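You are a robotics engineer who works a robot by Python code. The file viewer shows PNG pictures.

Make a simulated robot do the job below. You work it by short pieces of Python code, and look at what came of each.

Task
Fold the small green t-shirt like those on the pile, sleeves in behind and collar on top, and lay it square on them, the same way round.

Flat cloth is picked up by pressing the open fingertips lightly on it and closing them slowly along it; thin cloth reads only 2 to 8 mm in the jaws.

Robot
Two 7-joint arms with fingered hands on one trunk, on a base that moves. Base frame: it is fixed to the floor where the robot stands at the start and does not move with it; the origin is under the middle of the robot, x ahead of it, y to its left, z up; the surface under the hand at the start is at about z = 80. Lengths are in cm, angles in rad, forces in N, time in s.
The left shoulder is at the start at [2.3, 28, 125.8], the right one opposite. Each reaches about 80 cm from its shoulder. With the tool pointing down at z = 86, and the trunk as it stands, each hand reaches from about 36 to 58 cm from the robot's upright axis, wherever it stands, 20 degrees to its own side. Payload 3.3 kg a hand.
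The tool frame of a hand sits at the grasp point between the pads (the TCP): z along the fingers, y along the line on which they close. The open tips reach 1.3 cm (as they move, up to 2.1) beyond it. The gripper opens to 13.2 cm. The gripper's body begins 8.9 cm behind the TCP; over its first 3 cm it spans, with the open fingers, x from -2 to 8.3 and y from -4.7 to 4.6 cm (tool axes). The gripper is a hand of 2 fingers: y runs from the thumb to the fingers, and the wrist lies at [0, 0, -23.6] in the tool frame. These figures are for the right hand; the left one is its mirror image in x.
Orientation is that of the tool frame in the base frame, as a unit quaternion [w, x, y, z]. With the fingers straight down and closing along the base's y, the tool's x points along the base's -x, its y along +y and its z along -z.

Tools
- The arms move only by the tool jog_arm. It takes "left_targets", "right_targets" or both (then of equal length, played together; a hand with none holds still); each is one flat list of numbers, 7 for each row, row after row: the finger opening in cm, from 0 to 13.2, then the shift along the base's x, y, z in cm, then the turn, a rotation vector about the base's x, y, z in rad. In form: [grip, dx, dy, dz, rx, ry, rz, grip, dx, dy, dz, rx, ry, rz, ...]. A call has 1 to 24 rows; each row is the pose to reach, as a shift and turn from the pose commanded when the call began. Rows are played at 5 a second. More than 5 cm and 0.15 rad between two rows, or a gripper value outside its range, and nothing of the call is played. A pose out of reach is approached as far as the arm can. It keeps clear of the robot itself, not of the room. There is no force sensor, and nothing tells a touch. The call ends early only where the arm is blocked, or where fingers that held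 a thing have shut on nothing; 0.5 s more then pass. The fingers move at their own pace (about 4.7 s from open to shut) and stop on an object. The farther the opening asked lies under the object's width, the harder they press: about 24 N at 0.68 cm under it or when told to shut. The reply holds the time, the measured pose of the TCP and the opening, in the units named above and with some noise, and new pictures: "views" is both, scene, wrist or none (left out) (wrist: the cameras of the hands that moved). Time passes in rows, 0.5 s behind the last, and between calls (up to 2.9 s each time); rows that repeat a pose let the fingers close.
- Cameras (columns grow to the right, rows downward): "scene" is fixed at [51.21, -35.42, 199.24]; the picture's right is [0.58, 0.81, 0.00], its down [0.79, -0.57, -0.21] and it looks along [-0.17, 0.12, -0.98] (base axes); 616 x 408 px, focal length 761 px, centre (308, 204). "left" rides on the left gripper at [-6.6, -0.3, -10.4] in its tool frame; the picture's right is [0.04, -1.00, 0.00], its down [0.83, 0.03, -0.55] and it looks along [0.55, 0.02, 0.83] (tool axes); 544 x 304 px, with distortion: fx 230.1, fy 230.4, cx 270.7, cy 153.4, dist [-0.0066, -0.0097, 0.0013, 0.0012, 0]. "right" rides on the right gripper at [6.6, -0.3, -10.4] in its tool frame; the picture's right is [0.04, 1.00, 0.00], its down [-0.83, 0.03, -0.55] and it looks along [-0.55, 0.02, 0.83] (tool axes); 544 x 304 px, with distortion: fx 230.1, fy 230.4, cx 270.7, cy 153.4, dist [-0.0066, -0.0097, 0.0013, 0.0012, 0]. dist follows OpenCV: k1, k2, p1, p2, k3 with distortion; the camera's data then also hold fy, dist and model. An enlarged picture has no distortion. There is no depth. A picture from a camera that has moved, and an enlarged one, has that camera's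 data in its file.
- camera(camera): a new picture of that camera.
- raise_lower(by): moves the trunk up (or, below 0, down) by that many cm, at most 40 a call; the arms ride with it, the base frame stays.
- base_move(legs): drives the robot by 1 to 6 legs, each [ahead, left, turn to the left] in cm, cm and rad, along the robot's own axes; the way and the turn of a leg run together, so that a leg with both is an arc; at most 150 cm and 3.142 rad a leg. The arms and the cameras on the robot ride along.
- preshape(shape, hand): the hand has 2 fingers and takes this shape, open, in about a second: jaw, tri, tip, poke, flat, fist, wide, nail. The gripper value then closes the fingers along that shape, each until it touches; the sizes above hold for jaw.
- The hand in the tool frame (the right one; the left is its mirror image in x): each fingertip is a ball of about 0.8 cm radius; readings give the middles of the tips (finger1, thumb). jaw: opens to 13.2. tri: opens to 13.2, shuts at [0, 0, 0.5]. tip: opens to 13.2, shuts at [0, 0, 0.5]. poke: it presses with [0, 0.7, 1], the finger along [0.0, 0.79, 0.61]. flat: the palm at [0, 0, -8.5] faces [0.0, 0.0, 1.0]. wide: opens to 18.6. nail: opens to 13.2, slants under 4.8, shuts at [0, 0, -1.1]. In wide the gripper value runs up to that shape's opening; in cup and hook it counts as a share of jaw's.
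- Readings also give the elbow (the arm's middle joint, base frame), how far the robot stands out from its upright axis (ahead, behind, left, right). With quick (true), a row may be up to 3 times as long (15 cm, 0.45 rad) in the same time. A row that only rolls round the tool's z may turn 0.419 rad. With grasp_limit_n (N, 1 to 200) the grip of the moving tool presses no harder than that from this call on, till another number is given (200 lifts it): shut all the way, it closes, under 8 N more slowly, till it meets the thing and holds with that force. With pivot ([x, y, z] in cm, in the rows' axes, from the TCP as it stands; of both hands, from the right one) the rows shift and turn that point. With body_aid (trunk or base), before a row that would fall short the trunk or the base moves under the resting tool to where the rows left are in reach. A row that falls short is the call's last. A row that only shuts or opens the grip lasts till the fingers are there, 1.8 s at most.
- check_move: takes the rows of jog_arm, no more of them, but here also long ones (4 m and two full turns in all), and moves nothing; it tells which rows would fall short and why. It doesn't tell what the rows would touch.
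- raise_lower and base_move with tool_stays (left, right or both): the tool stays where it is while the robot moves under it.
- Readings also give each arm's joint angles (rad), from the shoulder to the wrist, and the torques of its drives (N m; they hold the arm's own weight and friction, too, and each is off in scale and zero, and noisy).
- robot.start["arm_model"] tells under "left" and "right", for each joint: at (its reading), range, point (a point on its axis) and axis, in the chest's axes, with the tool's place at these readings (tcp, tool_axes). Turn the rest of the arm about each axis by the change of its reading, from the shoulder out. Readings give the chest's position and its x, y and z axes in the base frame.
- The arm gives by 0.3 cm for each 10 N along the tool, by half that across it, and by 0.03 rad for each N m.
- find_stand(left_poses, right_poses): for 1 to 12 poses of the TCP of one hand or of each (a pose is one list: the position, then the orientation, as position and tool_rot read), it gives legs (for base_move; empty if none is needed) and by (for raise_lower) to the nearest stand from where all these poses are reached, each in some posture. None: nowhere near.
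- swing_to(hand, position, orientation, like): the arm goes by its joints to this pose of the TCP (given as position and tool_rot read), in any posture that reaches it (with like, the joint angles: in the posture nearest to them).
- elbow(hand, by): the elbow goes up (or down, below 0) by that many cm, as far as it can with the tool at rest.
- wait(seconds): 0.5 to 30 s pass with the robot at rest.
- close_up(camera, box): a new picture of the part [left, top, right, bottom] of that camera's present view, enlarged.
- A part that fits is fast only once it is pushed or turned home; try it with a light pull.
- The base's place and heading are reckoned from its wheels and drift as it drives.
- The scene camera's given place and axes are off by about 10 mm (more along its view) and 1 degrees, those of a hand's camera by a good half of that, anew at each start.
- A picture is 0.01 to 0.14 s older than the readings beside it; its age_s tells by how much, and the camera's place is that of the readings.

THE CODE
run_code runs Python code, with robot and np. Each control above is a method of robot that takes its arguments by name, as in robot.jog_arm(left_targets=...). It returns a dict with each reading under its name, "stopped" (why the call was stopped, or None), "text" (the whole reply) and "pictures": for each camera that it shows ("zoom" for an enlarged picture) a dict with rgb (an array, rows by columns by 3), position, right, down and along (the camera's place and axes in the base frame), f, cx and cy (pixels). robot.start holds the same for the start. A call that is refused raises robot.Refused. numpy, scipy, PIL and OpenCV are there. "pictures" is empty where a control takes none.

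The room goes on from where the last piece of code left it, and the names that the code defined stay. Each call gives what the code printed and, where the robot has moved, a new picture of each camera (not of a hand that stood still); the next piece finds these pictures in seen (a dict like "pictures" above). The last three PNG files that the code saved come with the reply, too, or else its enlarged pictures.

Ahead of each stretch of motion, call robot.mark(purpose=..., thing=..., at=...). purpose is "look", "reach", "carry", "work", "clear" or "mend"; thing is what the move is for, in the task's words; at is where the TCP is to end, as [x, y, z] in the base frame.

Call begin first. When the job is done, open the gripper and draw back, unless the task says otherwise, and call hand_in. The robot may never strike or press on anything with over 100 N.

Request:
begin()

```text
The code runs in /workdir/runs/start0.
t: 0.0
left_position: [28.21, -3.11, 110.52]
left_tool_rot: [-0.001, 0.0, 1.0, 0.0]
left_opening: 13.19
left_shape: jaw
left_fingertips: [[-0.07, 7.4, 0.46], [-0.01, -7.51, 0.46]]
left_joint angles: [2.147, -0.258, -1.56, 1.504, -1.461, 0.552, -1.342]
left_joint torques: [10.4, 5.04, 4.02, -2.18, -0.04, 0.0, 0.01]
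left_elbow: [25.4, 17.8, 140.5]
right_position: [27.67, -34.56, 104.71]
right_tool_rot: [0.001, 0.001, 1.0, 0.0]
right_opening: 13.19
right_shape: jaw
right_fingertips: [[0.03, 7.36, 0.48], [0.04, -7.38, 0.46]]
right_joint angles: [-0.529, 2.262, 0.656, 2.377, -1.126, 0.382, 1.297]
right_joint torques: [6.8, 6.61, 3.31, -3.28, 0.0, 0.06, 0.12]
right_elbow: [14.4, -49.3, 141.7]
trunk travel left (down, up): [-53.9, 22.2]
robot x, y, heading: [-0.0, -0.1, -0.003]
stands out: [37.0, 28.0, 34.0, 57.0]
chest position: [0.44, -0.13, 125.93]
chest axes: [[0.9999, 0.0, -0.0136], [0.0, 1.0, 0.001], [0.0136, -0.001, 0.9999]]
at 0 s; pictures: scene, right, left
```

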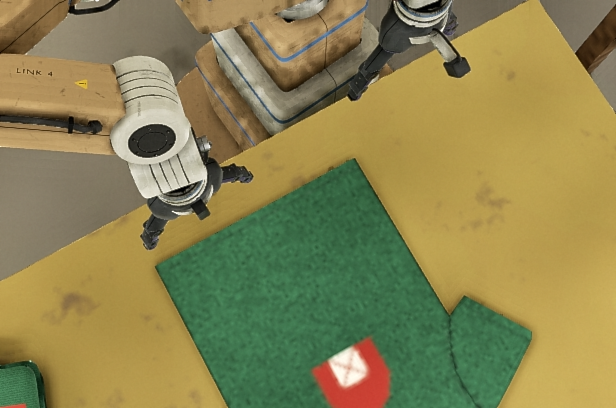

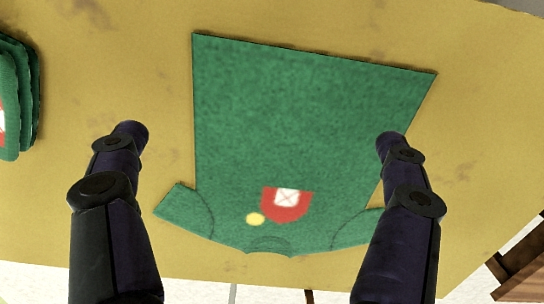

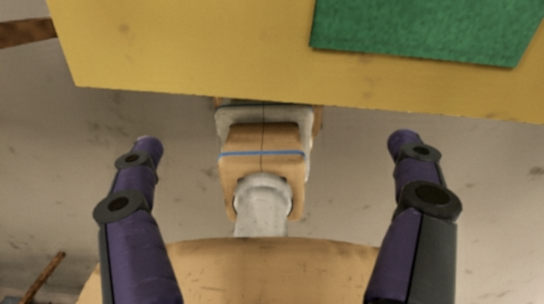

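```python
import numpy as np, cv2
from PIL import Image
s=robot.start
print(s.keys())
for k,p in s['pictures'].items():
    print(k,{a:(b if a!='rgb' else b.shape) for a,b in p.items()})
print(s['arm_model'])
print(s['text'])
for k,p in s['pictures'].items():
    Image.fromarray(p['rgb']).resize((p['rgb'].shape[1]*2,p['rgb'].shape[0]*2),Image.LANCZOS).save(f'start_{k}.png')
```

```text
dict_keys(['stopped', 'text', 't', 'left_position', 'left_tool_rot', 'left_opening', 'left_shape', 'left_fingertips', 'left_joint angles', 'left_joint torques', 'left_elbow', 'right_position', 'right_tool_rot', 'right_opening', 'right_shape', 'right_fingertips', 'right_joint angles', 'right_joint torques', 'right_elbow', 'trunk travel left (down, up)', 'robot x, y, heading', 'stands out', 'chest position', 'chest axes', 'pictures', 'arm_model'])
scene {'position': array([ 51.21, -35.42, 199.24]), 'right': array([0.582 , 0.8132, 0.    ]), 'down': array([ 0.7944, -0.5686, -0.2135]), 'along': array([-0.1736,  0.1243, -0.9769]), 'f': 761.3, 'cx': 308.0, 'cy': 204.0, 'age_s': 0.021, 'rgb': (408, 616, 3)}
right {'position': array([ 20.97, -34.85, 115.08]), 'right': array([-0.0376,  0.9993,  0.    ]), 'down': array([0.8324, 0.0314, 0.5533]), 'along': array([ 0.5529,  0.0209, -0.833 ]), 'f': 230.1, 'cx': 270.7, 'cy': 153.4, 'fy': 230.4, 'dist': array([-0.0066, -0.0097,  0.0013,  0.0012,  0.    ]), 'model': 'radial', 'age_s': 0.043, 'rgb': (304, 544, 3)}
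left {'position': array([ 34.87,  -3.41, 120.98]), 'right': array([-4.190e-02, -9.992e-01,  5.000e-04]), 'down': array([-0.8315,  0.0351,  0.5544]), 'along': array([-0.554 ,  0.0228, -0.8322]), 'f': 230.1, 'cx': 270.7, 'cy': 153.4, 'fy': 230.4, 'dist': array([-0.0066, -0.0097,  0.0013,  0.0012,  0.    ]), 'model': 'radial', 'age_s': 0.042, 'rgb': (304, 544, 3)}
{'left': {'at': [2.14745, -0.25883, -1.55998, 1.50535, -1.46014, 0.55152, -1.34303], 'range': [[-1.15192, 2.96706], [-0.40143, 2.56563], [-2.56563, 2.56563], [0.03491, 2.51327], [-1.46608, 1.46608], [-2.00713, 2.00713], [-3.00197, 3.00197]], 'point': [[1.82, 21.54, -0.12], [1.82, 28.15, -0.13], [8.89, 25.92, 4.49], [24.77, 17.97, 14.89], [23.8, -2.0, 14.53], [27.49, -2.85, 8.55], [27.57, -2.86, 3.05]], 'axis': [[0.0, -1.0, 0.001], [-0.5464, 0.0008, 0.8375], [-0.8096, 0.2555, -0.5284], [0.544, -0.0113, -0.839], [-0.8223, 0.1917, -0.5358], [0.226, 0.9741, 0.0017], [-0.0139, 0.0014, 0.9999]], 'slides': [False, False, False, False, False, False, False], 'tcp': [27.82, -2.89, -15.08], 'tool_axes': [[-0.9999, 0.0002, -0.0139], [0.0002, 1.0, -0.0014], [0.0139, -0.0014, -0.9999]]}, 'right': {'at': [-0.52901, 2.26264, 0.65607, 2.37644, -1.12626, 0.38135, 1.29713], 'range': [[-1.15192, 2.96706], [-0.40143, 2.56563], [-2.56563, 2.56563], [0.03491, 2.51327], [-1.46608, 1.46608], [-2.00713, 2.00713], [-3.00197, 3.00197]], 'point': [[1.82, -21.29, -0.08], [1.82, -27.9, -0.07], [4.63, -34.62, 4.75], [13.78, -49.2, 16.02], [24.34, -33.59, 9.32], [26.98, -34.31, 2.8], [27.07, -34.32, -2.7]], 'axis': [[0.0, -1.0, 0.001], [-0.864, 0.0005, 0.5035], [0.3212, -0.7695, 0.552], [-0.2198, 0.5063, 0.8338], [0.8869, -0.2524, 0.3871], [0.2724, 0.9622, 0.0032], [0.0163, -0.0013, -0.9999]], 'slides': [False, False, False, False, False, False,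 False], 'tcp': [27.37, -34.34, -20.83], 'tool_axes': [[-0.9999, 0.0022, -0.0163], [0.0023, 1.0, -0.0012], [0.0163, -0.0013, -0.9999]]}}
t: 0.0
left_position: [28.21, -3.11, 110.52]
left_tool_rot: [-0.001, 0.0, 1.0, 0.0]
left_opening: 13.19
left_shape: jaw
left_fingertips: [[-0.07, 7.4, 0.46], [-0.01, -7.51, 0.46]]
left_joint angles: [2.147, -0.258, -1.56, 1.504, -1.461, 0.552, -1.342]
left_joint torques: [10.4, 5.04, 4.02, -2.18, -0.04, 0.0, 0.01]
left_elbow: [25.4, 17.8, 140.5]
right_position: [27.67, -34.56, 104.71]
right_tool_rot: [0.001, 0.001, 1.0, 0.0]
right_opening: 13.19
right_shape: jaw
right_fingertips: [[0.03, 7.36, 0.48], [0.04, -7.38, 0.46]]
right_joint angles: [-0.529, 2.262, 0.656, 2.377, -1.126, 0.382, 1.297]
right_joint torques: [6.8, 6.61, 3.31, -3.28, 0.0, 0.06, 0.12]
right_elbow: [14.4, -49.3, 141.7]
trunk travel left (down, up): [-53.9, 22.2]
robot x, y, heading: [-0.0, -0.1, -0.003]
stands out: [37.0, 28.0, 34.0, 57.0]
chest position: [0.44, -0.13, 125.93]
chest axes: [[0.9999, 0.0, -0.0136], [0.0, 1.0, 0.001], [0.0136, -0.001, 0.9999]]
at 0 s; pictures: start_scene.png, start_right.png, start_left.png
```

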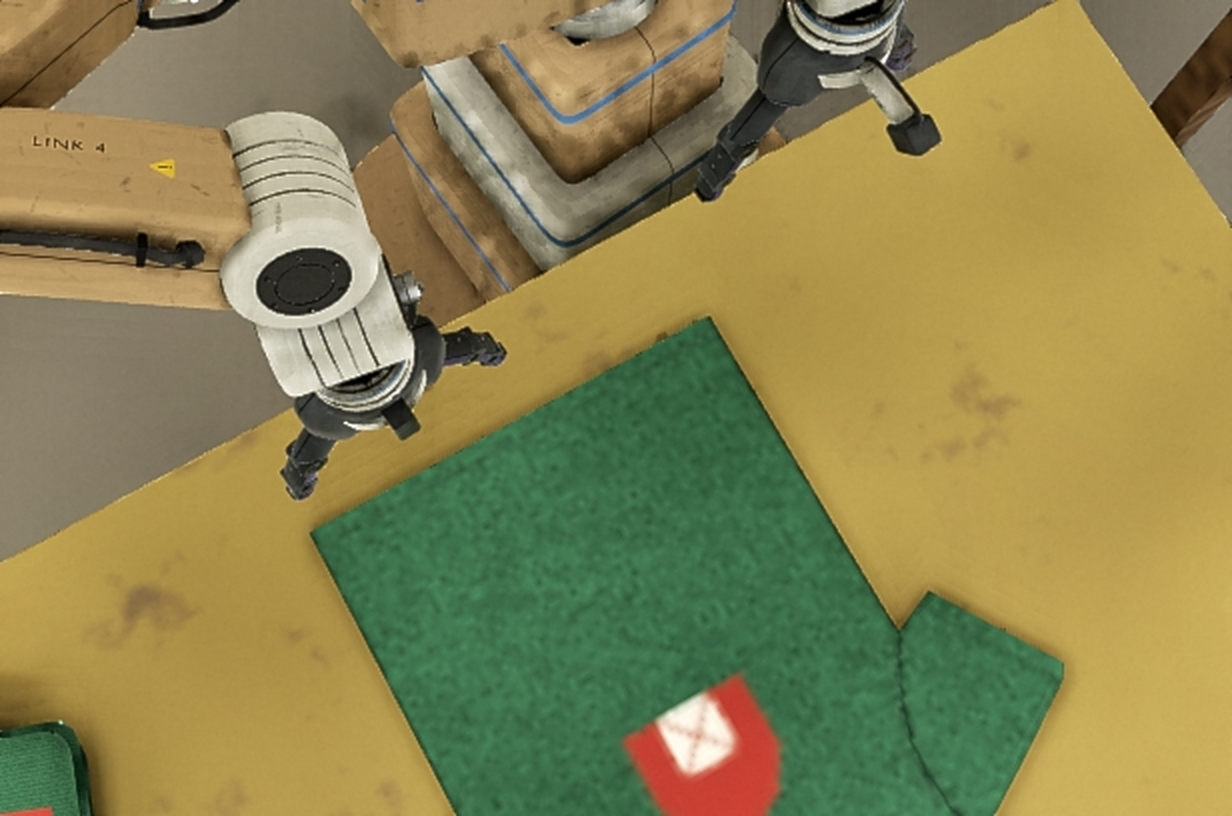

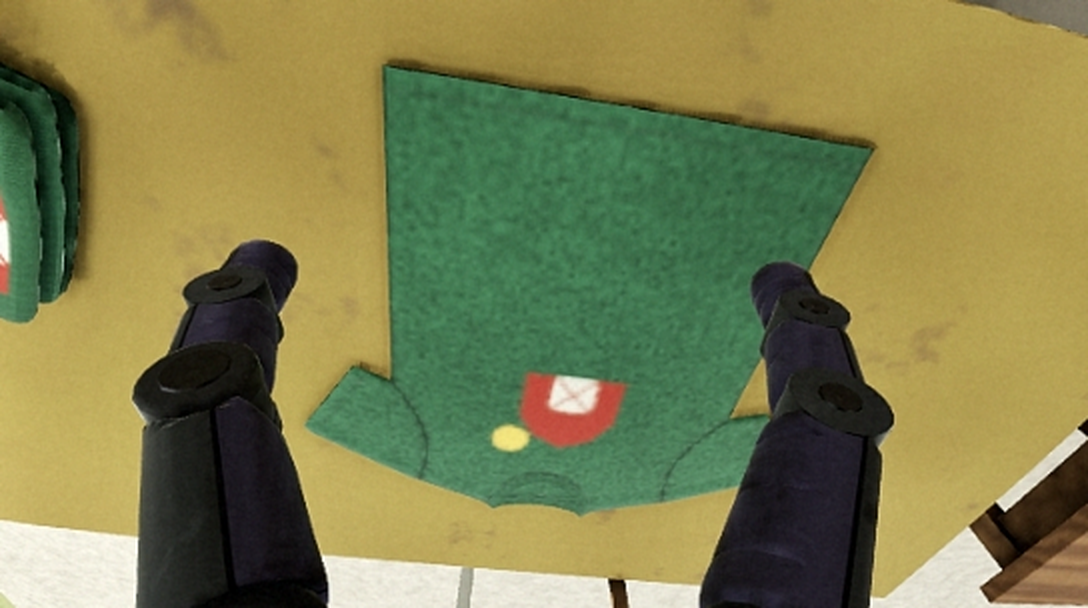

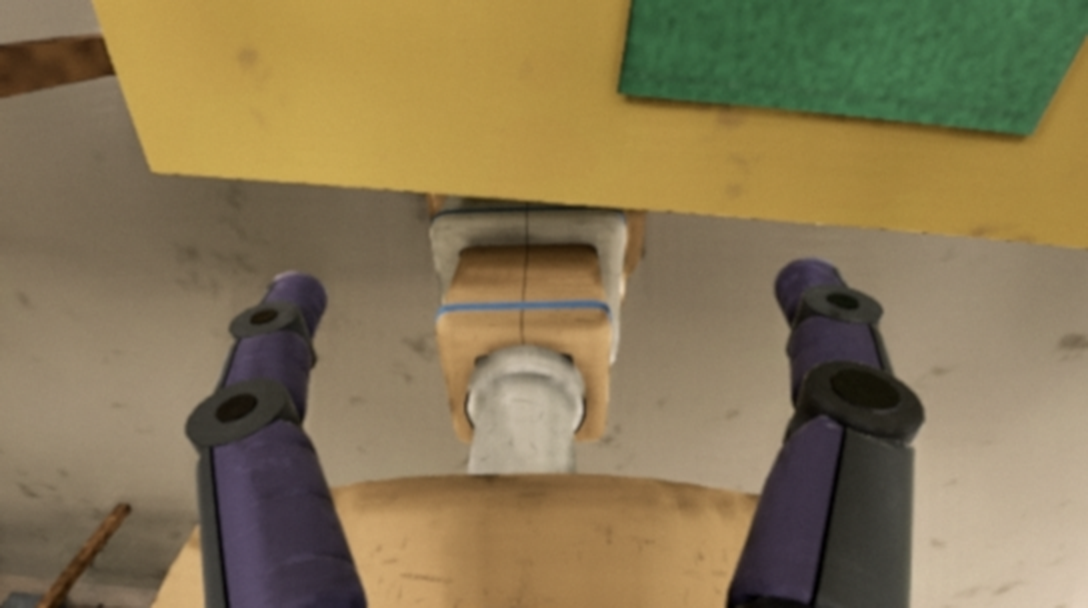

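```python
def project(p, P):
    P=np.asarray(P,float); d=P-p['position']
    z=d@p['along']; x=d@p['right']/z; y=d@p['down']/z
    if 'dist' in p and p.get('dist') is not None:
        k1,k2,p1,p2,k3=p['dist']; r2=x*x+y*y
        rad=1+k1*r2+k2*r2*r2+k3*r2**3
        x,y=x*rad+2*p1*x*y+p2*(r2+2*x*x), y*rad+p1*(r2+2*y*y)+2*p2*x*y
        bad=(r2>3)|(z<=0)
    else: bad=z<=0
    u=p['f']*x+p['cx']; v=p.get('fy',p['f'])*y+p['cy']
    return np.where(bad,-1e3,u),np.where(bad,-1e3,v)
def ray(p,u,v):
    if 'dist' in p and p.get('dist') is not None:
        K=np.array([[p['f'],0,p['cx']],[0,p.get('fy',p['f']),p['cy']],[0,0,1.]])
        x,y=cv2.undistortPoints(np.array([[[u,v]]],float),K,np.array(p['dist'],float))[0,0]
    else:
        x=(u-p['cx'])/p['f']; y=(v-p['cy'])/p.get('fy',p['f'])
    d=p['along']+x*p['right']+y*p['down']
    return d/np.linalg.norm(d)
def onz(p,u,v,z=80):
    d=ray(p,u,v); t=(z-p['position'][2])/d[2]; return p['position']+t*d
def tri(obs):
    A=np.zeros((3,3));b=np.zeros(3)
    for p,u,v in obs:
        d=ray(p,u,v);M=np.eye(3)-np.outer(d,d);A+=M;b+=M@p['position']
    X=np.linalg.solve(A,b)
    res=[np.linalg.norm(np.cross(X-p['position'],ray(p,u,v))) for p,u,v in obs]
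    return X,res
def topview(p,z=80,xr=(10,100),yr=(-95,35),s=8,grid=True):
    # picture up = +x ; picture left = +y
    xs=np.arange(xr[1],xr[0],-1/s); ys=np.arange(yr[1],yr[0],-1/s)
    X,Y=np.meshgrid(xs,ys,indexing='ij')
    P=np.stack([X,Y,np.full_like(X,z)],-1)
    u,v=project(p,P)
    im=cv2.remap(p['rgb'],u.astype(np.float32),v.astype(np.float32),cv2.INTER_CUBIC)
    im=np.ascontiguousarray(im)
    if grid:
        ov=im.copy()
        st=10 if s<12 else 5
        for x in range(int(np.ceil(xr[0]/st)*st),int(xr[1])+1,st):
            r=int(round((xr[1]-x)*s)); cv2.line(ov,(0,r),(im.shape[1],r),(255,255,255),1)
        for y in range(int(np.ceil(yr[0]/st)*st),int(yr[1])+1,st):
            c=int(round((yr[1]-y)*s)); cv2.line(ov,(c,0),(c,im.shape[0]),(255,255,255),1)
        im=cv2.addWeighted(im,0.7,ov,0.3,0)
        for x in range(int(np.ceil(xr[0]/st)*st),int(xr[1])+1,st):
            r=int(round((xr[1]-x)*s)); cv2.putText(im,str(x),(2,r-2),0,0.45,(255,0,255),1)
        for y in range(int(np.ceil(yr[0]/st)*st),int(yr[1])+1,st):
            c=int(round((yr[1]-y)*s)); cv2.putText(im,str(y),(c+2,12),0,0.45,(255,0,255),1)
    return im
def save(im,name): Image.fromarray(im).save(name)
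P0=s['pictures']
for k in ['scene','right','left']:
    save(topview(P0[k],xr=(10,110),yr=(-100,40)),f'top_{k}.png')
print('hemR',tri([(P0['scene'],155.5,266.5),(P0['right'],192,32.5),(P0['left'],515,67.5)]))
print('hemL',tri([(P0['scene'],354.5,158.5),(P0['right'],437,73.5),(P0['left'],309.5,46.5)]))
print('armpitL',tri([(P0['scene'],450,315),(P0['right'],365.5,209)]))
print('table corner',tri([(P0['scene'],535,-2),(P0['left'],76,85.5)]))
```

```text
hemR (array([ 24.3890906 , -45.37014091,  80.47468663]), [np.float64(0.23727450913950648), np.float64(0.4530839313313018), np.float64(0.44117771278905604)])
hemL (array([28.53413328, -9.69022095, 80.24537762]), [np.float64(0.2296993475064298), np.float64(0.4058608908268392), np.float64(0.27031039989773653)])
armpitL (array([ 57.28010428, -12.92507123,  80.61184108]), [np.float64(0.24266472473866763), np.float64(0.24266472473867032)])
table corner (array([23.77360849, 31.71305516, 80.73092217]), [np.float64(0.28208572237064894), np.float64(0.28208572237064633)])
at 0 s; pictures: top_scene.png, top_right.png, top_left.png
```

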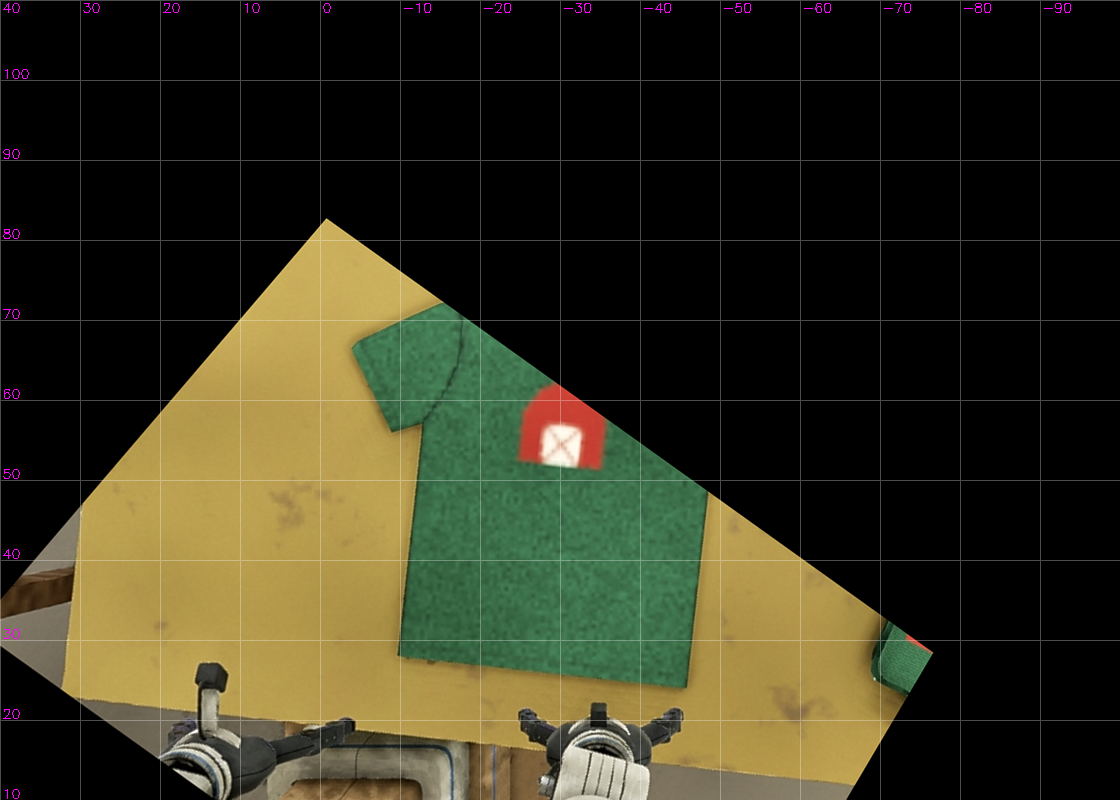

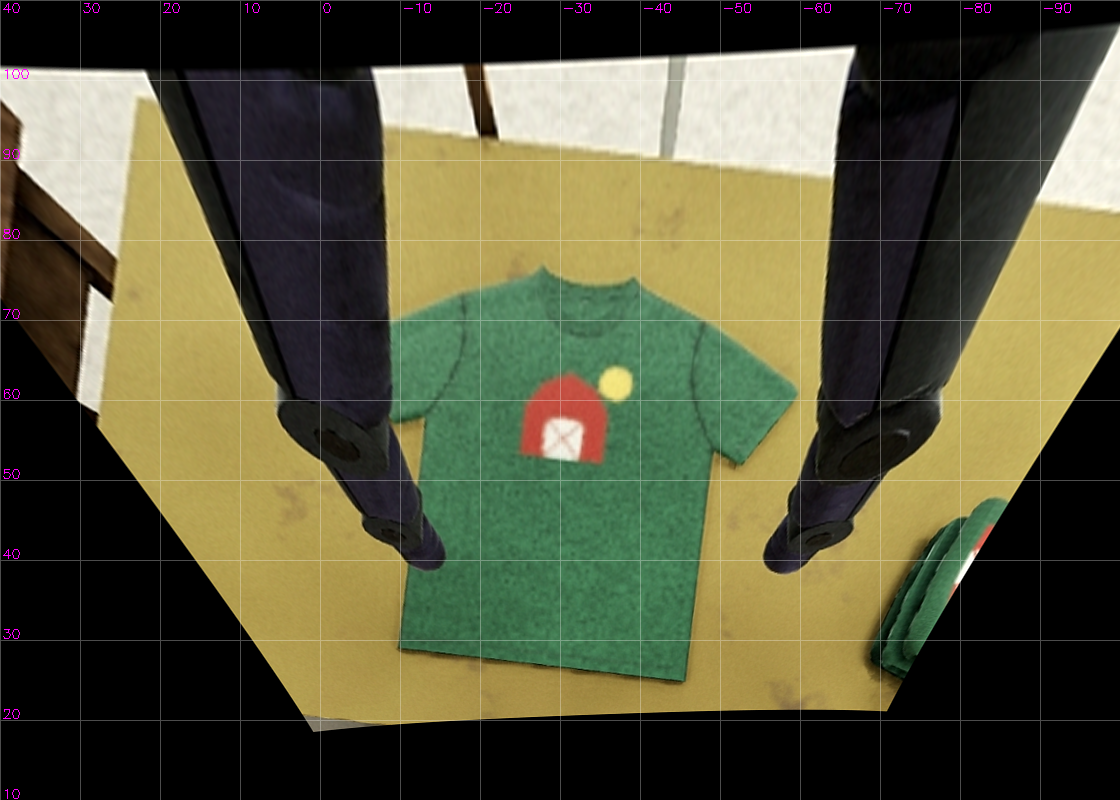

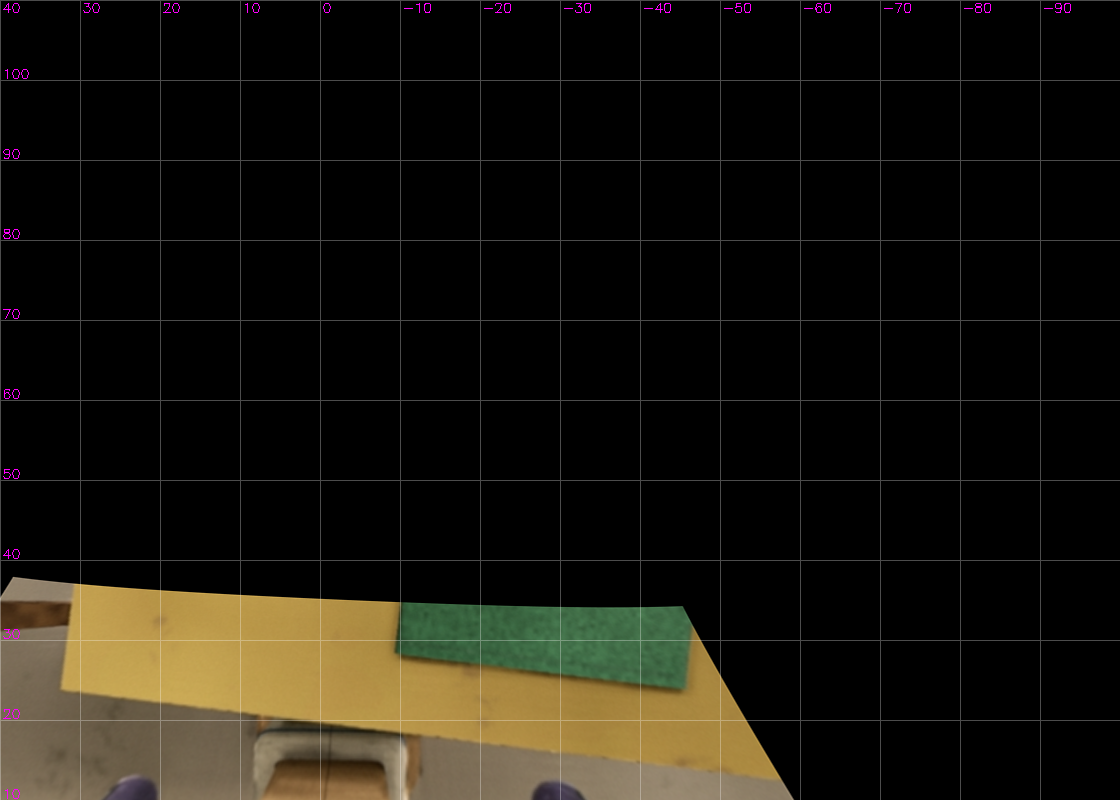

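```python
z1=robot.close_up(camera='scene',box=[0,340,102,408])['pictures']['zoom']
z2=robot.close_up(camera='right',box=[0,15,270,170])['pictures']['zoom']
z3=robot.close_up(camera='right',box=[145,150,400,290])['pictures']['zoom']
for z in (z1,z2,z3): print({a:(b if a!='rgb' else b.shape) for a,b in z.items()})
```

```text
{'position': array([ 51.21, -35.42, 199.24]), 'right': array([0.582 , 0.8132, 0.    ]), 'down': array([ 0.7944, -0.5686, -0.2135]), 'along': array([-0.1736,  0.1243, -0.9769]), 'f': 4568.0, 'cx': 1848.0, 'cy': -816.0, 'age_s': 0.021, 'rgb': (408, 616, 3)}
{'position': array([ 20.97, -34.85, 115.08]), 'right': array([-0.0376,  0.9993,  0.    ]), 'down': array([0.8324, 0.0314, 0.5533]), 'along': array([ 0.5529,  0.0209, -0.833 ]), 'f': 432.3, 'cx': 542.1, 'cy': 275.8, 'age_s': 0.043, 'rgb': (307, 544, 3)}
{'position': array([ 20.97, -34.85, 115.08]), 'right': array([-0.0376,  0.9993,  0.    ]), 'down': array([0.8324, 0.0314, 0.5533]), 'along': array([ 0.5529,  0.0209, -0.833 ]), 'f': 487.5, 'cx': 268.8, 'cy': 11.7, 'age_s': 0.043, 'rgb': (307, 544, 3)}
at 0 s; pictures: 002_zoom.png, 003_zoom.png, 004_zoom.png
```

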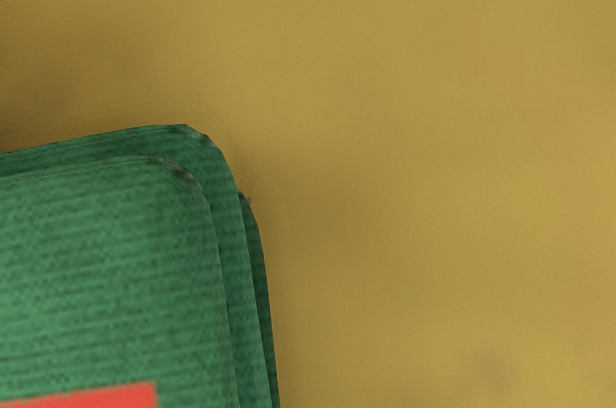

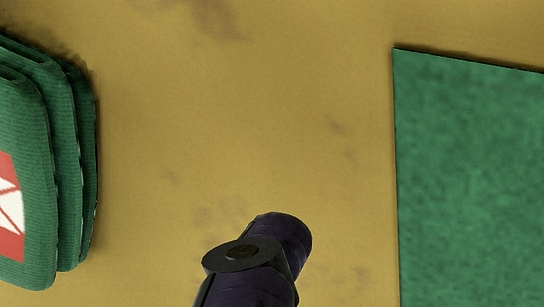

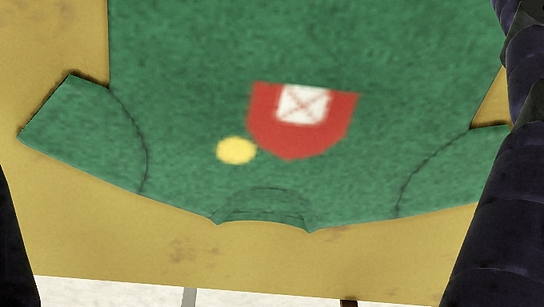

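```python
z1=robot.close_up(camera='right',box=[225,215,316,266])['pictures']['zoom']
z2=robot.close_up(camera='left',box=[290,20,381,71])['pictures']['zoom']
z3=robot.close_up(camera='scene',box=[435,285,540,355])['pictures']['zoom']
```

```text
at 0 s; pictures: 005_zoom.png, 006_zoom.png, 007_zoom.png
```

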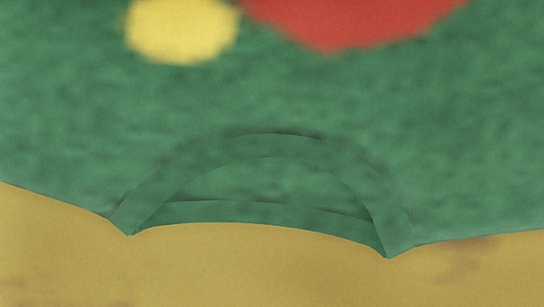

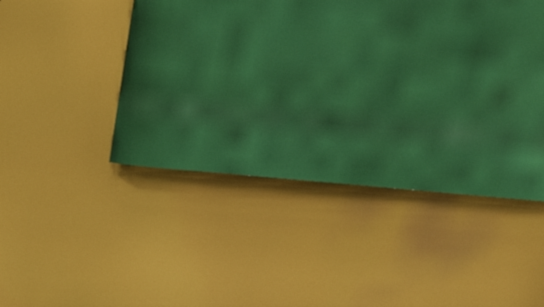

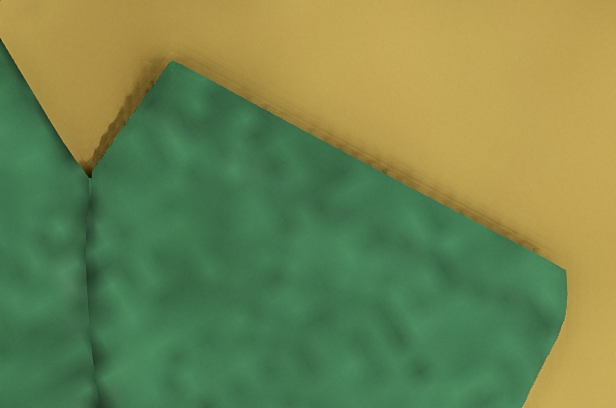

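```python
z1=robot.close_up(camera='right',box=[180,15,271,66])['pictures']['zoom']
z2=robot.close_up(camera='right',box=[140,170,231,221])['pictures']['zoom']
z3=robot.close_up(camera='right',box=[0,20,91,100])['pictures']['zoom']
from scipy.spatial.transform import Rotation as Rot
from scipy.optimize import least_squares
AM=robot.start['arm_model']
def fk(hand,q,allpts=False):
    m=AM[hand]; R=np.eye(3); t=np.zeros(3); pts=[]
    for i in range(7):
        a=np.array(m['axis'][i]); a=a/np.linalg.norm(a); p=np.array(m['point'][i])
        pts.append(R@p+t)
        Ri=Rot.from_rotvec(a*(q[i]-m['at'][i])).as_matrix()
        t=R@(p-Ri@p)+t; R=R@Ri
    T=np.array(m['tool_axes']).T
    if allpts: return R@np.array(m['tcp'])+t, R@T, pts
    return R@np.array(m['tcp'])+t, R@T
for h in ['left','right']:
    p,R,pts=fk(h,np.zeros(7),True)
    print(h,p.round(1));print(R.round(2));print(np.round(pts,1))
print([m for m in dir(robot) if not m.startswith('_')])
import time
```

```text
left [  1.9  28.1 -79.7]
[[ 0.  1.  0.]
 [ 1. -0. -0.]
 [-0.  0. -1.]]
[[  1.8  21.5  -0.1]
 [  1.8  28.2  -0.1]
 [  1.8  28.1  -8.9]
 [  4.7  28.1 -29.2]
 [  1.9  28.1 -49. ]
 [  1.9  28.1 -56.1]
 [  1.9  28.1 -61.6]]
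right [  1.9 -28.  -79.7]
[[-0.  1.  0.]
 [ 1.  0. -0.]
 [-0.  0. -1.]]
[[  1.8 -21.3  -0.1]
 [  1.8 -27.9  -0.1]
 [  1.8 -27.9  -8.8]
 [  4.7 -27.9 -29.2]
 [  1.9 -27.9 -49. ]
 [  1.9 -28.  -56.1]
 [  1.9 -28.  -61.6]]
['Refused', 'start']
at 0 s; pictures: 008_zoom.png, 009_zoom.png, 010_zoom.png
```

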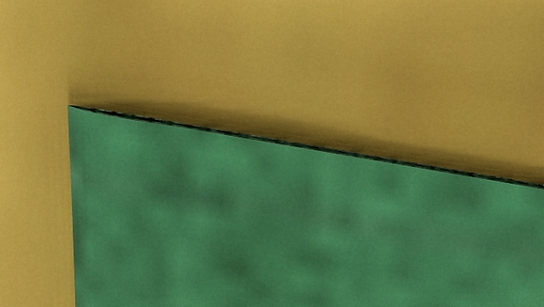

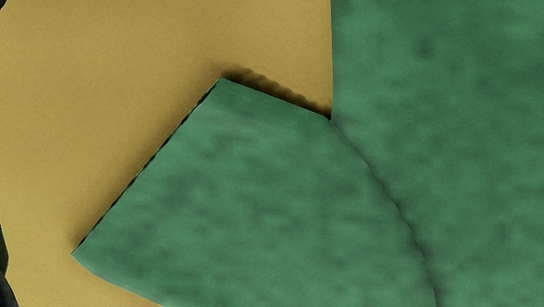

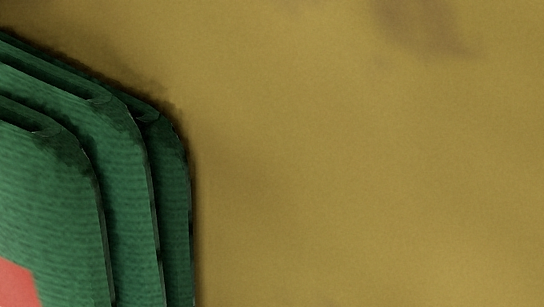

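```python
pr=P0['right']; ps=P0['scene']; pl=P0['left']
print('column corner checks')
print(tri([(ps,284,60),(pl,305,154)]))
print(tri([(ps,283,122),(pl,312,106)]))
print('pile top print corner', tri([(ps,25.8,403.6),(pr,1,101)]))
r=robot.check_move(right_targets=[13.2,0,0,-23,0,0,0, 13.2,0,15,-23,0,0,0, 13.2,0,30,-23,0,0,0, 13.2,0,45,-23,0,0,0])
print(r)
def quat(R):
    q=Rot.from_matrix(R).as_quat(); return [q[3],q[0],q[1],q[2]]
def qmat(q): return Rot.from_quat([q[1],q[2],q[3],q[0]]).as_matrix()
r=robot.find_stand(left_poses=[[71,-43,81.5,0,0,1,0]],right_poses=[[27,-38,81.5,0,0,1,0]])
print(r)
```

```text
column corner checks
(array([ 8.10771724, -9.43920208, 81.38580654]), [np.float64(0.04443388960459682), np.float64(0.04443388960459664)])
(array([ 12.02699814, -13.07636195,  65.30927111]), [np.float64(0.11367286135846152), np.float64(0.11367286135846606)])
pile top print corner (array([ 32.13331514, -70.43482654,  87.06344269]), [np.float64(0.6842359988146993), np.float64(0.6842359988147079)])
{'stopped': None, 'text': 'right hand would fall short: row 1, 2, 3, 4 (row 1: joint 1, 2 at its end (1 is at the shoulder); short by 2.7 cm and 0.0 rad; no clear posture reaches the last pose from here; it does with the base 0.0 cm ahead and 20.0 to the left; it does with the tool turned by [0.524, 0.0, 0.0] rad about the base axes; with body_aid the robot looks for a place from which the rows are in reach)\nright fingertips at the last pose, as now bent (base frame): [[27.6, 17.9, 81.2], [27.5, 3.1, 81.2]]', 'right hand would fall short': 'row 1, 2, 3, 4 (row 1: joint 1, 2 at its end (1 is at the shoulder); short by 2.7 cm and 0.0 rad; no clear posture reaches the last pose from here; it does with the base 0.0 cm ahead and 20.0 to the left; it does with the tool turned by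 [0.524, 0.0, 0.0] rad about the base axes; with body_aid the robot looks for a place from which the rows are in reach)', 'right fingertips at the last pose, as now bent (base frame)': [[27.6, 17.9, 81.2], [27.5, 3.1, 81.2]], 'pictures': {}}
{'stopped': None, 'text': 'legs: None\nby: None', 'legs': None, 'by': None, 'pictures': {}}
at 0 s; pictures: scene
```

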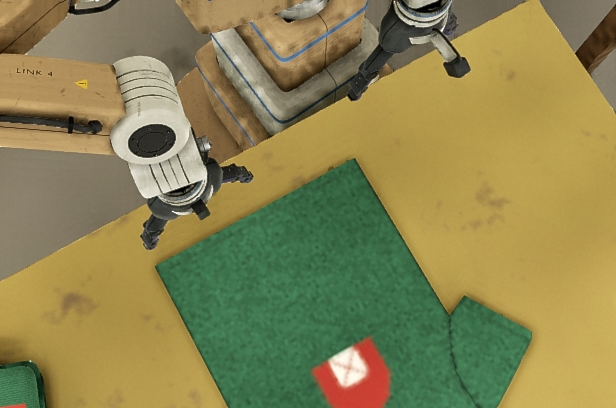

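```python
def rotm(a,th):
    K=np.array([[0,-a[2],a[1]],[a[2],0,-a[0]],[-a[1],a[0],0]]); return np.eye(3)+np.sin(th)*K+(1-np.cos(th))*K@K
MD={}
for h in AM:
    m=AM[h]; ax=np.array(m['axis']); ax/=np.linalg.norm(ax,axis=1)[:,None]
    U,_,Vt=np.linalg.svd(np.array(m['tool_axes']).T)
    MD[h]=dict(ax=ax,pt=np.array(m['point']),at=np.array(m['at']),rng=np.array(m['range']),tcp=np.array(m['tcp']),T=U@Vt)
def fkj(h,q):
    m=MD[h];R=np.eye(3);t=np.zeros(3);P=np.zeros((7,3));A=np.zeros((7,3))
    for i in range(7):
        p=m['pt'][i];a=m['ax'][i];P[i]=R@p+t;A[i]=R@a
        Ri=rotm(a,q[i]-m['at'][i]);t=R@(p-Ri@p)+t;R=R@Ri
    x=R@m['tcp']+t
    J=np.vstack([np.cross(A,x-P).T,A.T])
    return x,R@m['T'],J,P,A
for h in AM:
    x,R,J,P,A=fkj(h,np.zeros(7)); print(h);print(A.round(2))
def ik(h,x,R,q0,margin=0.05,it=60):
    m=MD[h];lo=m['rng'][:,0]+margin;hi=m['rng'][:,1]-margin;q=np.clip(np.array(q0,float),lo,hi)
    W=np.array([1,1,1,25,25,25.])
    for k in range(it):
        xc,Rc,J,P,A=fkj(h,q)
        e=np.r_[x-xc,Rot.from_matrix(R@Rc.T).as_rotvec()]*W
        if np.linalg.norm(e)<0.02: break
        Jw=J*W[:,None]; free=np.ones(7,bool)
        for _ in range(4):
            Jf=Jw*free; dq=Jf.T@np.linalg.solve(Jf@Jf.T+2.0*np.eye(6),e)
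            blk=((q<=lo+1e-9)&(dq<0))|((q>=hi-1e-9)&(dq>0))
            if not blk.any(): break
            free&=~blk
        n=np.abs(dq).max()
        if n>0.4: dq*=0.4/n
        q=np.clip(q+dq,lo,hi)
    xc,Rc,J,P,A=fkj(h,q)
    e=np.r_[x-xc,Rot.from_matrix(R@Rc.T).as_rotvec()]*W
    return q,np.linalg.norm(e),P
DOWN=qmat([0,0,1,0])
rng=np.random.default_rng(0)
def ikmulti(h,x,R,n=12):
    sols=[]
    m=MD[h]
    for i in range(n):
        q0=m['at'] if i==0 else rng.uniform(m['rng'][:,0],m['rng'][:,1])
        q,e,P=ik(h,x,R,q0,it=40)
        if e<0.2: sols.append((q,P))
    return sols
t0=time.time()
for dz in (0,-10):
  print('trunk',dz)
  for x in range(60,15,-5):
    row=''
    for y in range(30,-75,-5):
        sols=ikmulti('right',np.array([x,y,81.5-125.9-dz]),DOWN,5)
        row+=' #' if sols else ' .'
    print(x,row)
print(time.time()-t0)
```

```text
left
[[ 0. -1.  0.]
 [ 1. -0.  0.]
 [-0.  0.  1.]
 [ 0. -1.  0.]
 [ 1. -0.  0.]
 [-0. -1.  0.]
 [-0.  0.  1.]]
right
[[ 0. -1.  0.]
 [-1. -0. -0.]
 [ 0. -0. -1.]
 [-0. -1.  0.]
 [-1. -0. -0.]
 [ 0. -1.  0.]
 [ 0. -0. -1.]]
trunk 0
60  . . . . . . . . . . . . . . . . . . . . .
55  . . . . . . . . . . . . . . . . . . . . .
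50  . . . . . . . . . # # # # # # . . . . . .
45  . . . . . . . # # # # # # # # # # # . . .
40  . . . . . . . # # # . # # # # # # # # . .
35  . . . . . . # # # # # # # # # . # # # # .
30  . . . . . . # # # . # # # . # # # # # # #
25  . . . . . . # # # # . . . # # # # # # # #
20  . . . . . # # . . # # # # # # # # # # # #
trunk -10
60  . . . . . . . . . . . . . . . . . . . . .
55  . . . . . . . . . . # # . # . . . . . . .
50  . . . . . . . # # # # . # # # # # # . . .
45  . . . . . . . # . . . . # . # # # # . . .
40  . . . . . . . . . . . . # # # # # # # # .
35  . . . . . . # . . . . # # # # # # # # # .
30  . . . . . . # # # # . . # # # # # # # # #
25  . . . . . . . # . . . # # # # # # # # # #
20  . . . . . . # # . . . . . . # # # # # # #
14.703477621078491
at 0 s; pictures: none, as the robot has not moved
```

```python
def RX(t):
    t=np.asarray(t);c,s_=np.cos(t),np.sin(t);o=np.ones_like(c);z=np.zeros_like(c)
    return np.stack([np.stack([o,z,z],-1),np.stack([z,c,-s_],-1),np.stack([z,s_,c],-1)],-2)
def RY(t):
    t=np.asarray(t);c,s_=np.cos(t),np.sin(t);o=np.ones_like(c);z=np.zeros_like(c)
    return np.stack([np.stack([c,z,s_],-1),np.stack([z,o,z],-1),np.stack([-s_,z,c],-1)],-2)
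def RZ(t):
    t=np.asarray(t);c,s_=np.cos(t),np.sin(t);o=np.ones_like(c);z=np.zeros_like(c)
    return np.stack([np.stack([c,-s_,z],-1),np.stack([s_,c,z],-1),np.stack([z,z,o],-1)],-2)
T0=np.array([[0,1,0],[1,0,0],[0,0,-1.]])
UA=np.array([2.85,0,-29.1]); FA=np.array([-2.85,0,-19.8]); L56=7.1; L6T=23.6
RNG=np.array(AM['left']['range'])
def ikall(h,x,R,n7=36,margin=0.03):
    sg=1 if h=='left' else -1
    S=np.array([1.85,28.0*sg,-0.1])
    R7=R@T0.T
    W6=x-L6T*R[:,2]
    q7=np.linspace(RNG[6,0]+margin,RNG[6,1]-margin,n7)
    q6=np.linspace(RNG[5,0]+margin,RNG[5,1]-margin,41)
    R6=R7@RZ(-sg*q7)
    s6=np.einsum('nji,j->ni',R6,S-W6)
    def f(s6,q6):
        s5=np.einsum('...ij,...j->...i',RY(-q6),s6)-np.array([0,0,L56])
        rho=np.hypot(s5[...,1],s5[...,2])*np.sign(s5[...,2])
        return np.hypot(s5[...,0]+FA[0],rho+FA[2])-np.linalg.norm(UA),s5
    F,_=f(s6[:,None,:],q6[None,:])
    I,Jx=np.where((F[:,:-1]*F[:,1:]<0)&(np.abs(F[:,:-1]-F[:,1:])<8))
    if len(I)==0: return np.zeros((0,7))
    a=q6[Jx]+(q6[1]-q6[0])*F[I,Jx]/(F[I,Jx]-F[I,Jx+1])
    Fv,s5=f(s6[I],a)
    th=np.arctan(s5[:,1]/s5[:,2])
    s4=np.einsum('nij,nj->ni',RX(th),s5)+FA
    q5=sg*th
    q4=np.arctan2(s4[:,0],s4[:,2])-np.arctan2(-UA[0],-UA[2]); q4=-q4
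    R3=R6[I]@RY(a)@RX(-th)@RY(-q4)
    q4=-q4 if False else q4
    out=[]
    return R6,I,a,th,s4,q7,sg,Fv
def ikall(h,x,R,n7=36,margin=0.03):
    sg=1 if h=='left' else -1
    S=np.array([1.85,28.0*sg,-0.1])
    R7=R@T0.T; W6=x-L6T*R[:,2]
    q7=np.linspace(RNG[6,0]+margin,RNG[6,1]-margin,n7)
    q6=np.linspace(RNG[5,0]+margin,RNG[5,1]-margin,41)
    R6=R7@RZ(-sg*q7)
    s6=np.einsum('nji,j->ni',R6,S-W6)
    def f(s6,q6):
        s5=np.einsum('...ij,...j->...i',RY(-q6),s6)-np.array([0,0,L56])
        rho=np.hypot(s5[...,1],s5[...,2])*np.sign(s5[...,2])
        return np.hypot(s5[...,0]+FA[0],rho+FA[2])-np.linalg.norm(UA),s5
    F,_=f(s6[:,None,:],q6[None,:])
    I,Jx=np.where((F[:,:-1]*F[:,1:]<0)&(np.abs(F[:,:-1]-F[:,1:])<8))
    if len(I)==0: return np.zeros((0,7))
    a=q6[Jx]+(q6[1]-q6[0])*F[I,Jx]/(F[I,Jx]-F[I,Jx+1])
    Fv,s5=f(s6[I],a)
    th=np.arctan(s5[:,1]/s5[:,2])
    s4=np.einsum('nij,nj->ni',RX(th),s5)+FA      # shoulder seen from the elbow, forearm axes
    q4=np.arctan2(s4[:,0],s4[:,2])-np.arctan2(-UA[0],-UA[2])
    R3=R6[I]@RY(a)@RX(-th)@RY(q4)
    e=Rot.from_matrix(R3).as_euler('YXZ')
    e2=np.stack([e[:,0]+np.pi,np.pi-e[:,1],e[:,2]+np.pi],1)
    Q=[]
    for ee in (e,e2):
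        q=np.stack([-ee[:,0],sg*ee[:,1],sg*ee[:,2],q4,sg*th,a,q7[I]],1)
        q[:,:3]=(q[:,:3]+np.pi)%(2*np.pi)-np.pi
        Q.append(q)
    Q=np.vstack(Q)
    ok=np.all((Q>=RNG[:,0]+margin-1e-6)&(Q<=RNG[:,1]-margin+1e-6),1)&np.tile(np.abs(Fv)<0.3,2)
    return Q[ok]
import warnings; warnings.filterwarnings('ignore')
for h in ('left','right'):
    x,R,_,_,_=fkj(h,MD[h]['at'])
    Q=ikall(h,x,R,72); print(h,len(Q))
    print(max(np.linalg.norm(fkj(h,q)[0]-x) for q in Q)); print(Q[::3].round(2))
def marg(Q): return np.minimum(Q-RNG[:,0],RNG[:,1]-Q).min(1)
for dz in (10,0,-10,-20):
  print('trunk',dz,' y from 30 to -80')
  for x in range(60,10,-5):
    row=''
    for y in range(30,-85,-5):
        Q=ikall('right',np.array([x,y,81.5-125.9-dz]),DOWN,60)
        row+=' %d'%min(9,int(marg(Q).max()*10)) if len(Q) else ' .'
    print(x,row)
```

```text
left 7
0.16380564920381732
[[ 2.21 -0.25 -1.63  1.55 -1.35  0.61 -1.3 ]
 [ 2.5  -0.27 -1.97  1.66 -0.76  0.8  -1.05]
 [ 2.71 -0.36 -2.24  1.71 -0.22  0.87 -0.8 ]]
right 2
0.1298091135878698
[[ 2.62  0.88 -2.49  2.38 -1.13  0.38  1.3 ]]
trunk 10  y from 30 to -80
60  . . . . . . . . . . . . . . . . . . . . . . .
55  . . . . . . . . . . . . . . . . . . . . . . .
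50  . . . . . . . . . . . . . . . . . . . . . . .
45  . . . . . . . . 1 3 4 5 5 6 6 4 . . . . . . .
40  . . . . . . . 1 3 4 5 5 5 5 6 6 6 3 . . . . .
35  . . . . . . 1 2 4 4 4 4 5 5 5 6 6 6 5 . . . .
30  . . . . . 0 1 3 4 5 5 4 5 5 6 6 6 6 7 4 . . .
25  . . . . . 0 2 3 4 4 5 4 5 5 6 6 7 6 7 6 . . .
20  . . . . . 1 2 3 3 3 4 5 5 5 6 7 7 7 8 8 5 . .
15  . . . . 0 2 3 3 3 4 4 4 4 4 5 6 7 9 9 9 7 . .
trunk 0  y from 30 to -80
60  . . . . . . . . . . . . . . . . . . . . . . .
55  . . . . . . . . . . . . . . . . . . . . . . .
50  . . . . . . . . 1 2 4 4 5 5 5 5 . . . . . . .
45  . . . . . . . 1 2 3 4 4 4 4 4 4 5 5 . . . . .
40  . . . . . . 0 2 3 4 4 4 3 4 3 4 4 4 5 . . . .
35  . . . . . . 1 2 4 3 3 3 3 4 3 4 4 4 4 5 . . .
30  . . . . . 0 1 3 4 3 4 2 3 4 4 4 4 4 4 4 5 . .
25  . . . . . 1 1 2 3 4 2 3 3 1 3 3 4 4 4 5 5 . .
20  . . . . . 0 1 2 3 3 1 0 0 2 2 4 4 4 4 4 5 5 .
15  . . . . 0 0 0 1 2 0 0 0 0 1 1 3 4 6 7 8 5 6 .
trunk -10  y from 30 to -80
60  . . . . . . . . . . . . . . . . . . . . . . .
55  . . . . . . . . . 2 3 3 3 3 3 . . . . . . . .
50  . . . . . . . 0 1 2 3 2 2 3 2 2 3 2 . . . . .
45  . . . . . . . 1 3 3 3 3 2 3 2 3 3 2 3 . . . .
40  . . . . . . 0 2 4 3 2 3 3 2 2 3 4 4 3 3 . . .
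35  . . . . . . 1 3 4 3 3 3 2 1 2 3 4 4 4 3 3 . .
30  . . . . . . 1 3 4 4 3 0 1 1 2 3 4 4 4 4 3 3 .
25  . . . . . . 1 2 3 2 1 . 1 . 2 3 4 5 5 5 4 3 .
20  . . . . . . 0 2 2 . . . . . 0 1 3 5 5 6 6 3 2
15  . . . . . . . . . . . . . . . 0 2 4 5 6 6 7 3
trunk -20  y from 30 to -80
60  . . . . . . . . . . . . . . . . . . . . . . .
55  . . . . . . . . 1 2 1 1 1 1 2 2 . . . . . . .
50  . . . . . . . 0 1 2 2 2 1 2 2 1 2 2 . . . . .
45  . . . . . . . 1 3 3 3 3 2 2 2 3 3 2 1 . . . .
40  . . . . . . 1 2 3 3 3 3 1 2 2 3 3 3 3 1 . . .
35  . . . . . . 1 3 3 3 3 1 2 2 2 2 4 4 4 4 1 . .
30  . . . . . 0 2 3 3 3 1 . . . 1 2 4 5 5 4 4 1 .
25  . . . . . 0 2 3 2 1 . . . . 1 2 3 5 6 5 5 4 .
20  . . . . . . 1 2 . . . . . . . . 2 4 6 5 6 6 2
15  . . . . . . 0 . . . . . . . . . 1 3 4 5 5 5 5
at 0 s; pictures: none, as the robot has not moved
```

```python
TH=np.radians(-6.7)
def t2b(p):
    p=np.array(p,float); o=p.copy(); o[...,0]=np.cos(TH)*p[...,0]-np.sin(TH)*p[...,1]; o[...,1]=np.sin(TH)*p[...,0]+np.cos(TH)*p[...,1]; return o
def b2t(p):
    p=np.array(p,float); o=p.copy(); o[...,0]=np.cos(TH)*p[...,0]+np.sin(TH)*p[...,1]; o[...,1]=-np.sin(TH)*p[...,0]+np.cos(TH)*p[...,1]; return o
d2r=np.radians
def ori(yaw,lean=0,roll=0):
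    # yaw: deg about z (0: closing along y); lean: fingers toward the yawed +x (about the closing axis); roll: fingers toward the yawed +y
    return RZ(d2r(yaw))@RX(d2r(roll))@RY(-d2r(lean))@DOWN
def rel(stand,x,R,dz=0):
    bx,by,hd=stand; Rz=RZ(-d2r(hd))
    return Rz@(np.array(x,float)-np.array([bx,by,0]))-np.array([0.3,0,125.9+dz]),Rz@R
def best(h,stand,x,R,dz=0,n7=120):
    xr,Rr=rel(stand,x,R,dz); Q=ikall(h,xr,Rr,n7)
    if len(Q)==0: return -1,None
    m=np.minimum(marg(Q),Q[:,3]-0.25); i=m.argmax(); return m[i],Q[i]
res=[]
for hd in (-20,-30,-40,-50,-60):
  for by in range(-35,1,5):
    for dz in (0,-10):
      st=(0,by,hd)
      mr=best('right',st,(31.3,-34.7,81.5),ori(0,0),dz)[0]
      if mr<0.1: continue
      for lean in (0,10,20,30,40,50):
        ml=best('left',st,(74,-34.7,81.5),ori(0,lean),dz)[0]
        if ml>0.15: 
            print(st,dz,'lean',lean,round(ml,2),round(mr,2),'right rel',rel(st,(31.3,-34.7,81.5),DOWN)[0][:2].round(0)); break
```

```text
at 0 s; pictures: none, as the robot has not moved
```

```python
for hd in (-20,-30,-40,-50,-60):
  for by in range(-35,1,7):
      st=(0,by,hd); dz=-5
      mr=[round(best('right',st,(31.3,-34.7,81.5),ori(0,l),dz)[0],2) for l in (-20,0,20,40)]
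      ml=[round(best('left',st,(74,-34.7,81.5),ori(0,l),dz)[0],2) for l in (0,20,30,40,50,60)]
      print(st,'R',np.array(mr),'L',np.array(ml),rel(st,(31.3,-34.7,81.5),DOWN)[0][:2].round(0))
print(ori(0,30)[:,2], ori(0,0,30)[:,2])
```

```text
(0, -35, -20) R [-1.   -1.    0.09  0.25] L [-1.   -1.   -1.   -1.   -1.    0.06] [29. 11.]
(0, -28, -20) R [-1.    0.03  0.24  0.44] L [-1 -1 -1 -1 -1 -1] [31.  4.]
(0, -21, -20) R [-1.    0.23  0.3   0.51] L [-1 -1 -1 -1 -1 -1] [34. -2.]
(0, -14, -20) R [0.06 0.4  0.45 0.43] L [-1 -1 -1 -1 -1 -1] [36. -9.]
(0, -7, -20) R [0.18 0.43 0.48 0.38] L [-1 -1 -1 -1 -1 -1] [ 39. -15.]
(0, 0, -20) R [0.12 0.43 0.55 0.44] L [-1 -1 -1 -1 -1 -1] [ 41. -22.]
(0, -35, -30) R [-1.   -1.   -1.    0.16] L [-1.   -1.    0.38  0.63  0.65  0.65] [27. 16.]
(0, -28, -30) R [-1.   -1.    0.14  0.38] L [-1.   -1.   -1.   -1.    0.27  0.28] [30. 10.]
(0, -21, -30) R [-1.    0.03  0.26  0.58] L [-1 -1 -1 -1 -1 -1] [34.  4.]
(0, -14, -30) R [-1.    0.21  0.41  0.58] L [-1 -1 -1 -1 -1 -1] [37. -2.]
(0, -7, -30) R [0.04 0.35 0.52 0.56] L [-1 -1 -1 -1 -1 -1] [41. -8.]
(0, 0, -30) R [0.15 0.39 0.55 0.62] L [-1 -1 -1 -1 -1 -1] [ 44. -14.]
(0, -35, -40) R [-1.   -1.   -1.    0.08] L [-1.    0.62  0.7   0.77  0.81  0.79] [23. 20.]
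(0, -28, -40) R [-1.   -1.   -1.    0.28] L [-1.    0.06  0.56  0.67  0.72  0.75] [28. 15.]
(0, -21, -40) R [-1.   -1.    0.12  0.44] L [-1.   -1.   -1.    0.17  0.32  0.32] [32. 10.]
(0, -14, -40) R [-1.  -1.   0.3  0.6] L [-1 -1 -1 -1 -1 -1] [37.  4.]
(0, -7, -40) R [-1.    0.05  0.45  0.74] L [-1 -1 -1 -1 -1 -1] [41. -1.]
(0, 0, -40) R [-1.    0.15  0.57  0.81] L [-1 -1 -1 -1 -1 -1] [46. -6.]
(0, -35, -50) R [-1 -1 -1 -1] L [0.18 0.57 0.66 0.76 0.88 0.74] [20. 24.]
(0, -28, -50) R [-1.   -1.   -1.    0.18] L [-1.    0.63  0.67  0.76  0.83  0.82] [25. 20.]
(0, -21, -50) R [-1.   -1.   -1.    0.31] L [-1.    0.34  0.64  0.72  0.73  0.76] [30. 15.]
(0, -14, -50) R [-1.   -1.    0.13  0.45] L [-1.   -1.   -1.    0.19  0.29  0.28] [36. 11.]
(0, -7, -50) R [-1.   -1.    0.26  0.57] L [-1 -1 -1 -1 -1 -1] [41.  6.]
(0, 0, -50) R [-1.   -1.    0.34  0.67] L [-1 -1 -1 -1 -1 -1] [46.  2.]
(0, -35, -60) R [-1 -1 -1 -1] L [0.37 0.59 0.58 0.73 0.82 0.74] [15. 27.]
(0, -28, -60) R [-1.   -1.   -1.    0.08] L [0.39 0.54 0.6  0.73 0.78 0.76] [21. 24.]
(0, -21, -60) R [-1.   -1.   -1.    0.19] L [-1.    0.62  0.68  0.75  0.74  0.76] [27. 20.]
(0, -14, -60) R [-1.   -1.   -1.    0.29] L [-1.    0.38  0.64  0.73  0.72  0.73] [33. 17.]
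(0, -7, -60) R [-1.   -1.   -1.    0.38] L [-1.   -1.   -1.    0.05  0.22  0.12] [39. 13.]
(0, 0, -60) R [-1.   -1.   -1.    0.43] L [-1 -1 -1 -1 -1 -1] [45. 10.]
[ 0.5        0.        -0.8660254] [ 0.         0.5       -0.8660254]
at 0 s; pictures: none, as the robot has not moved
```

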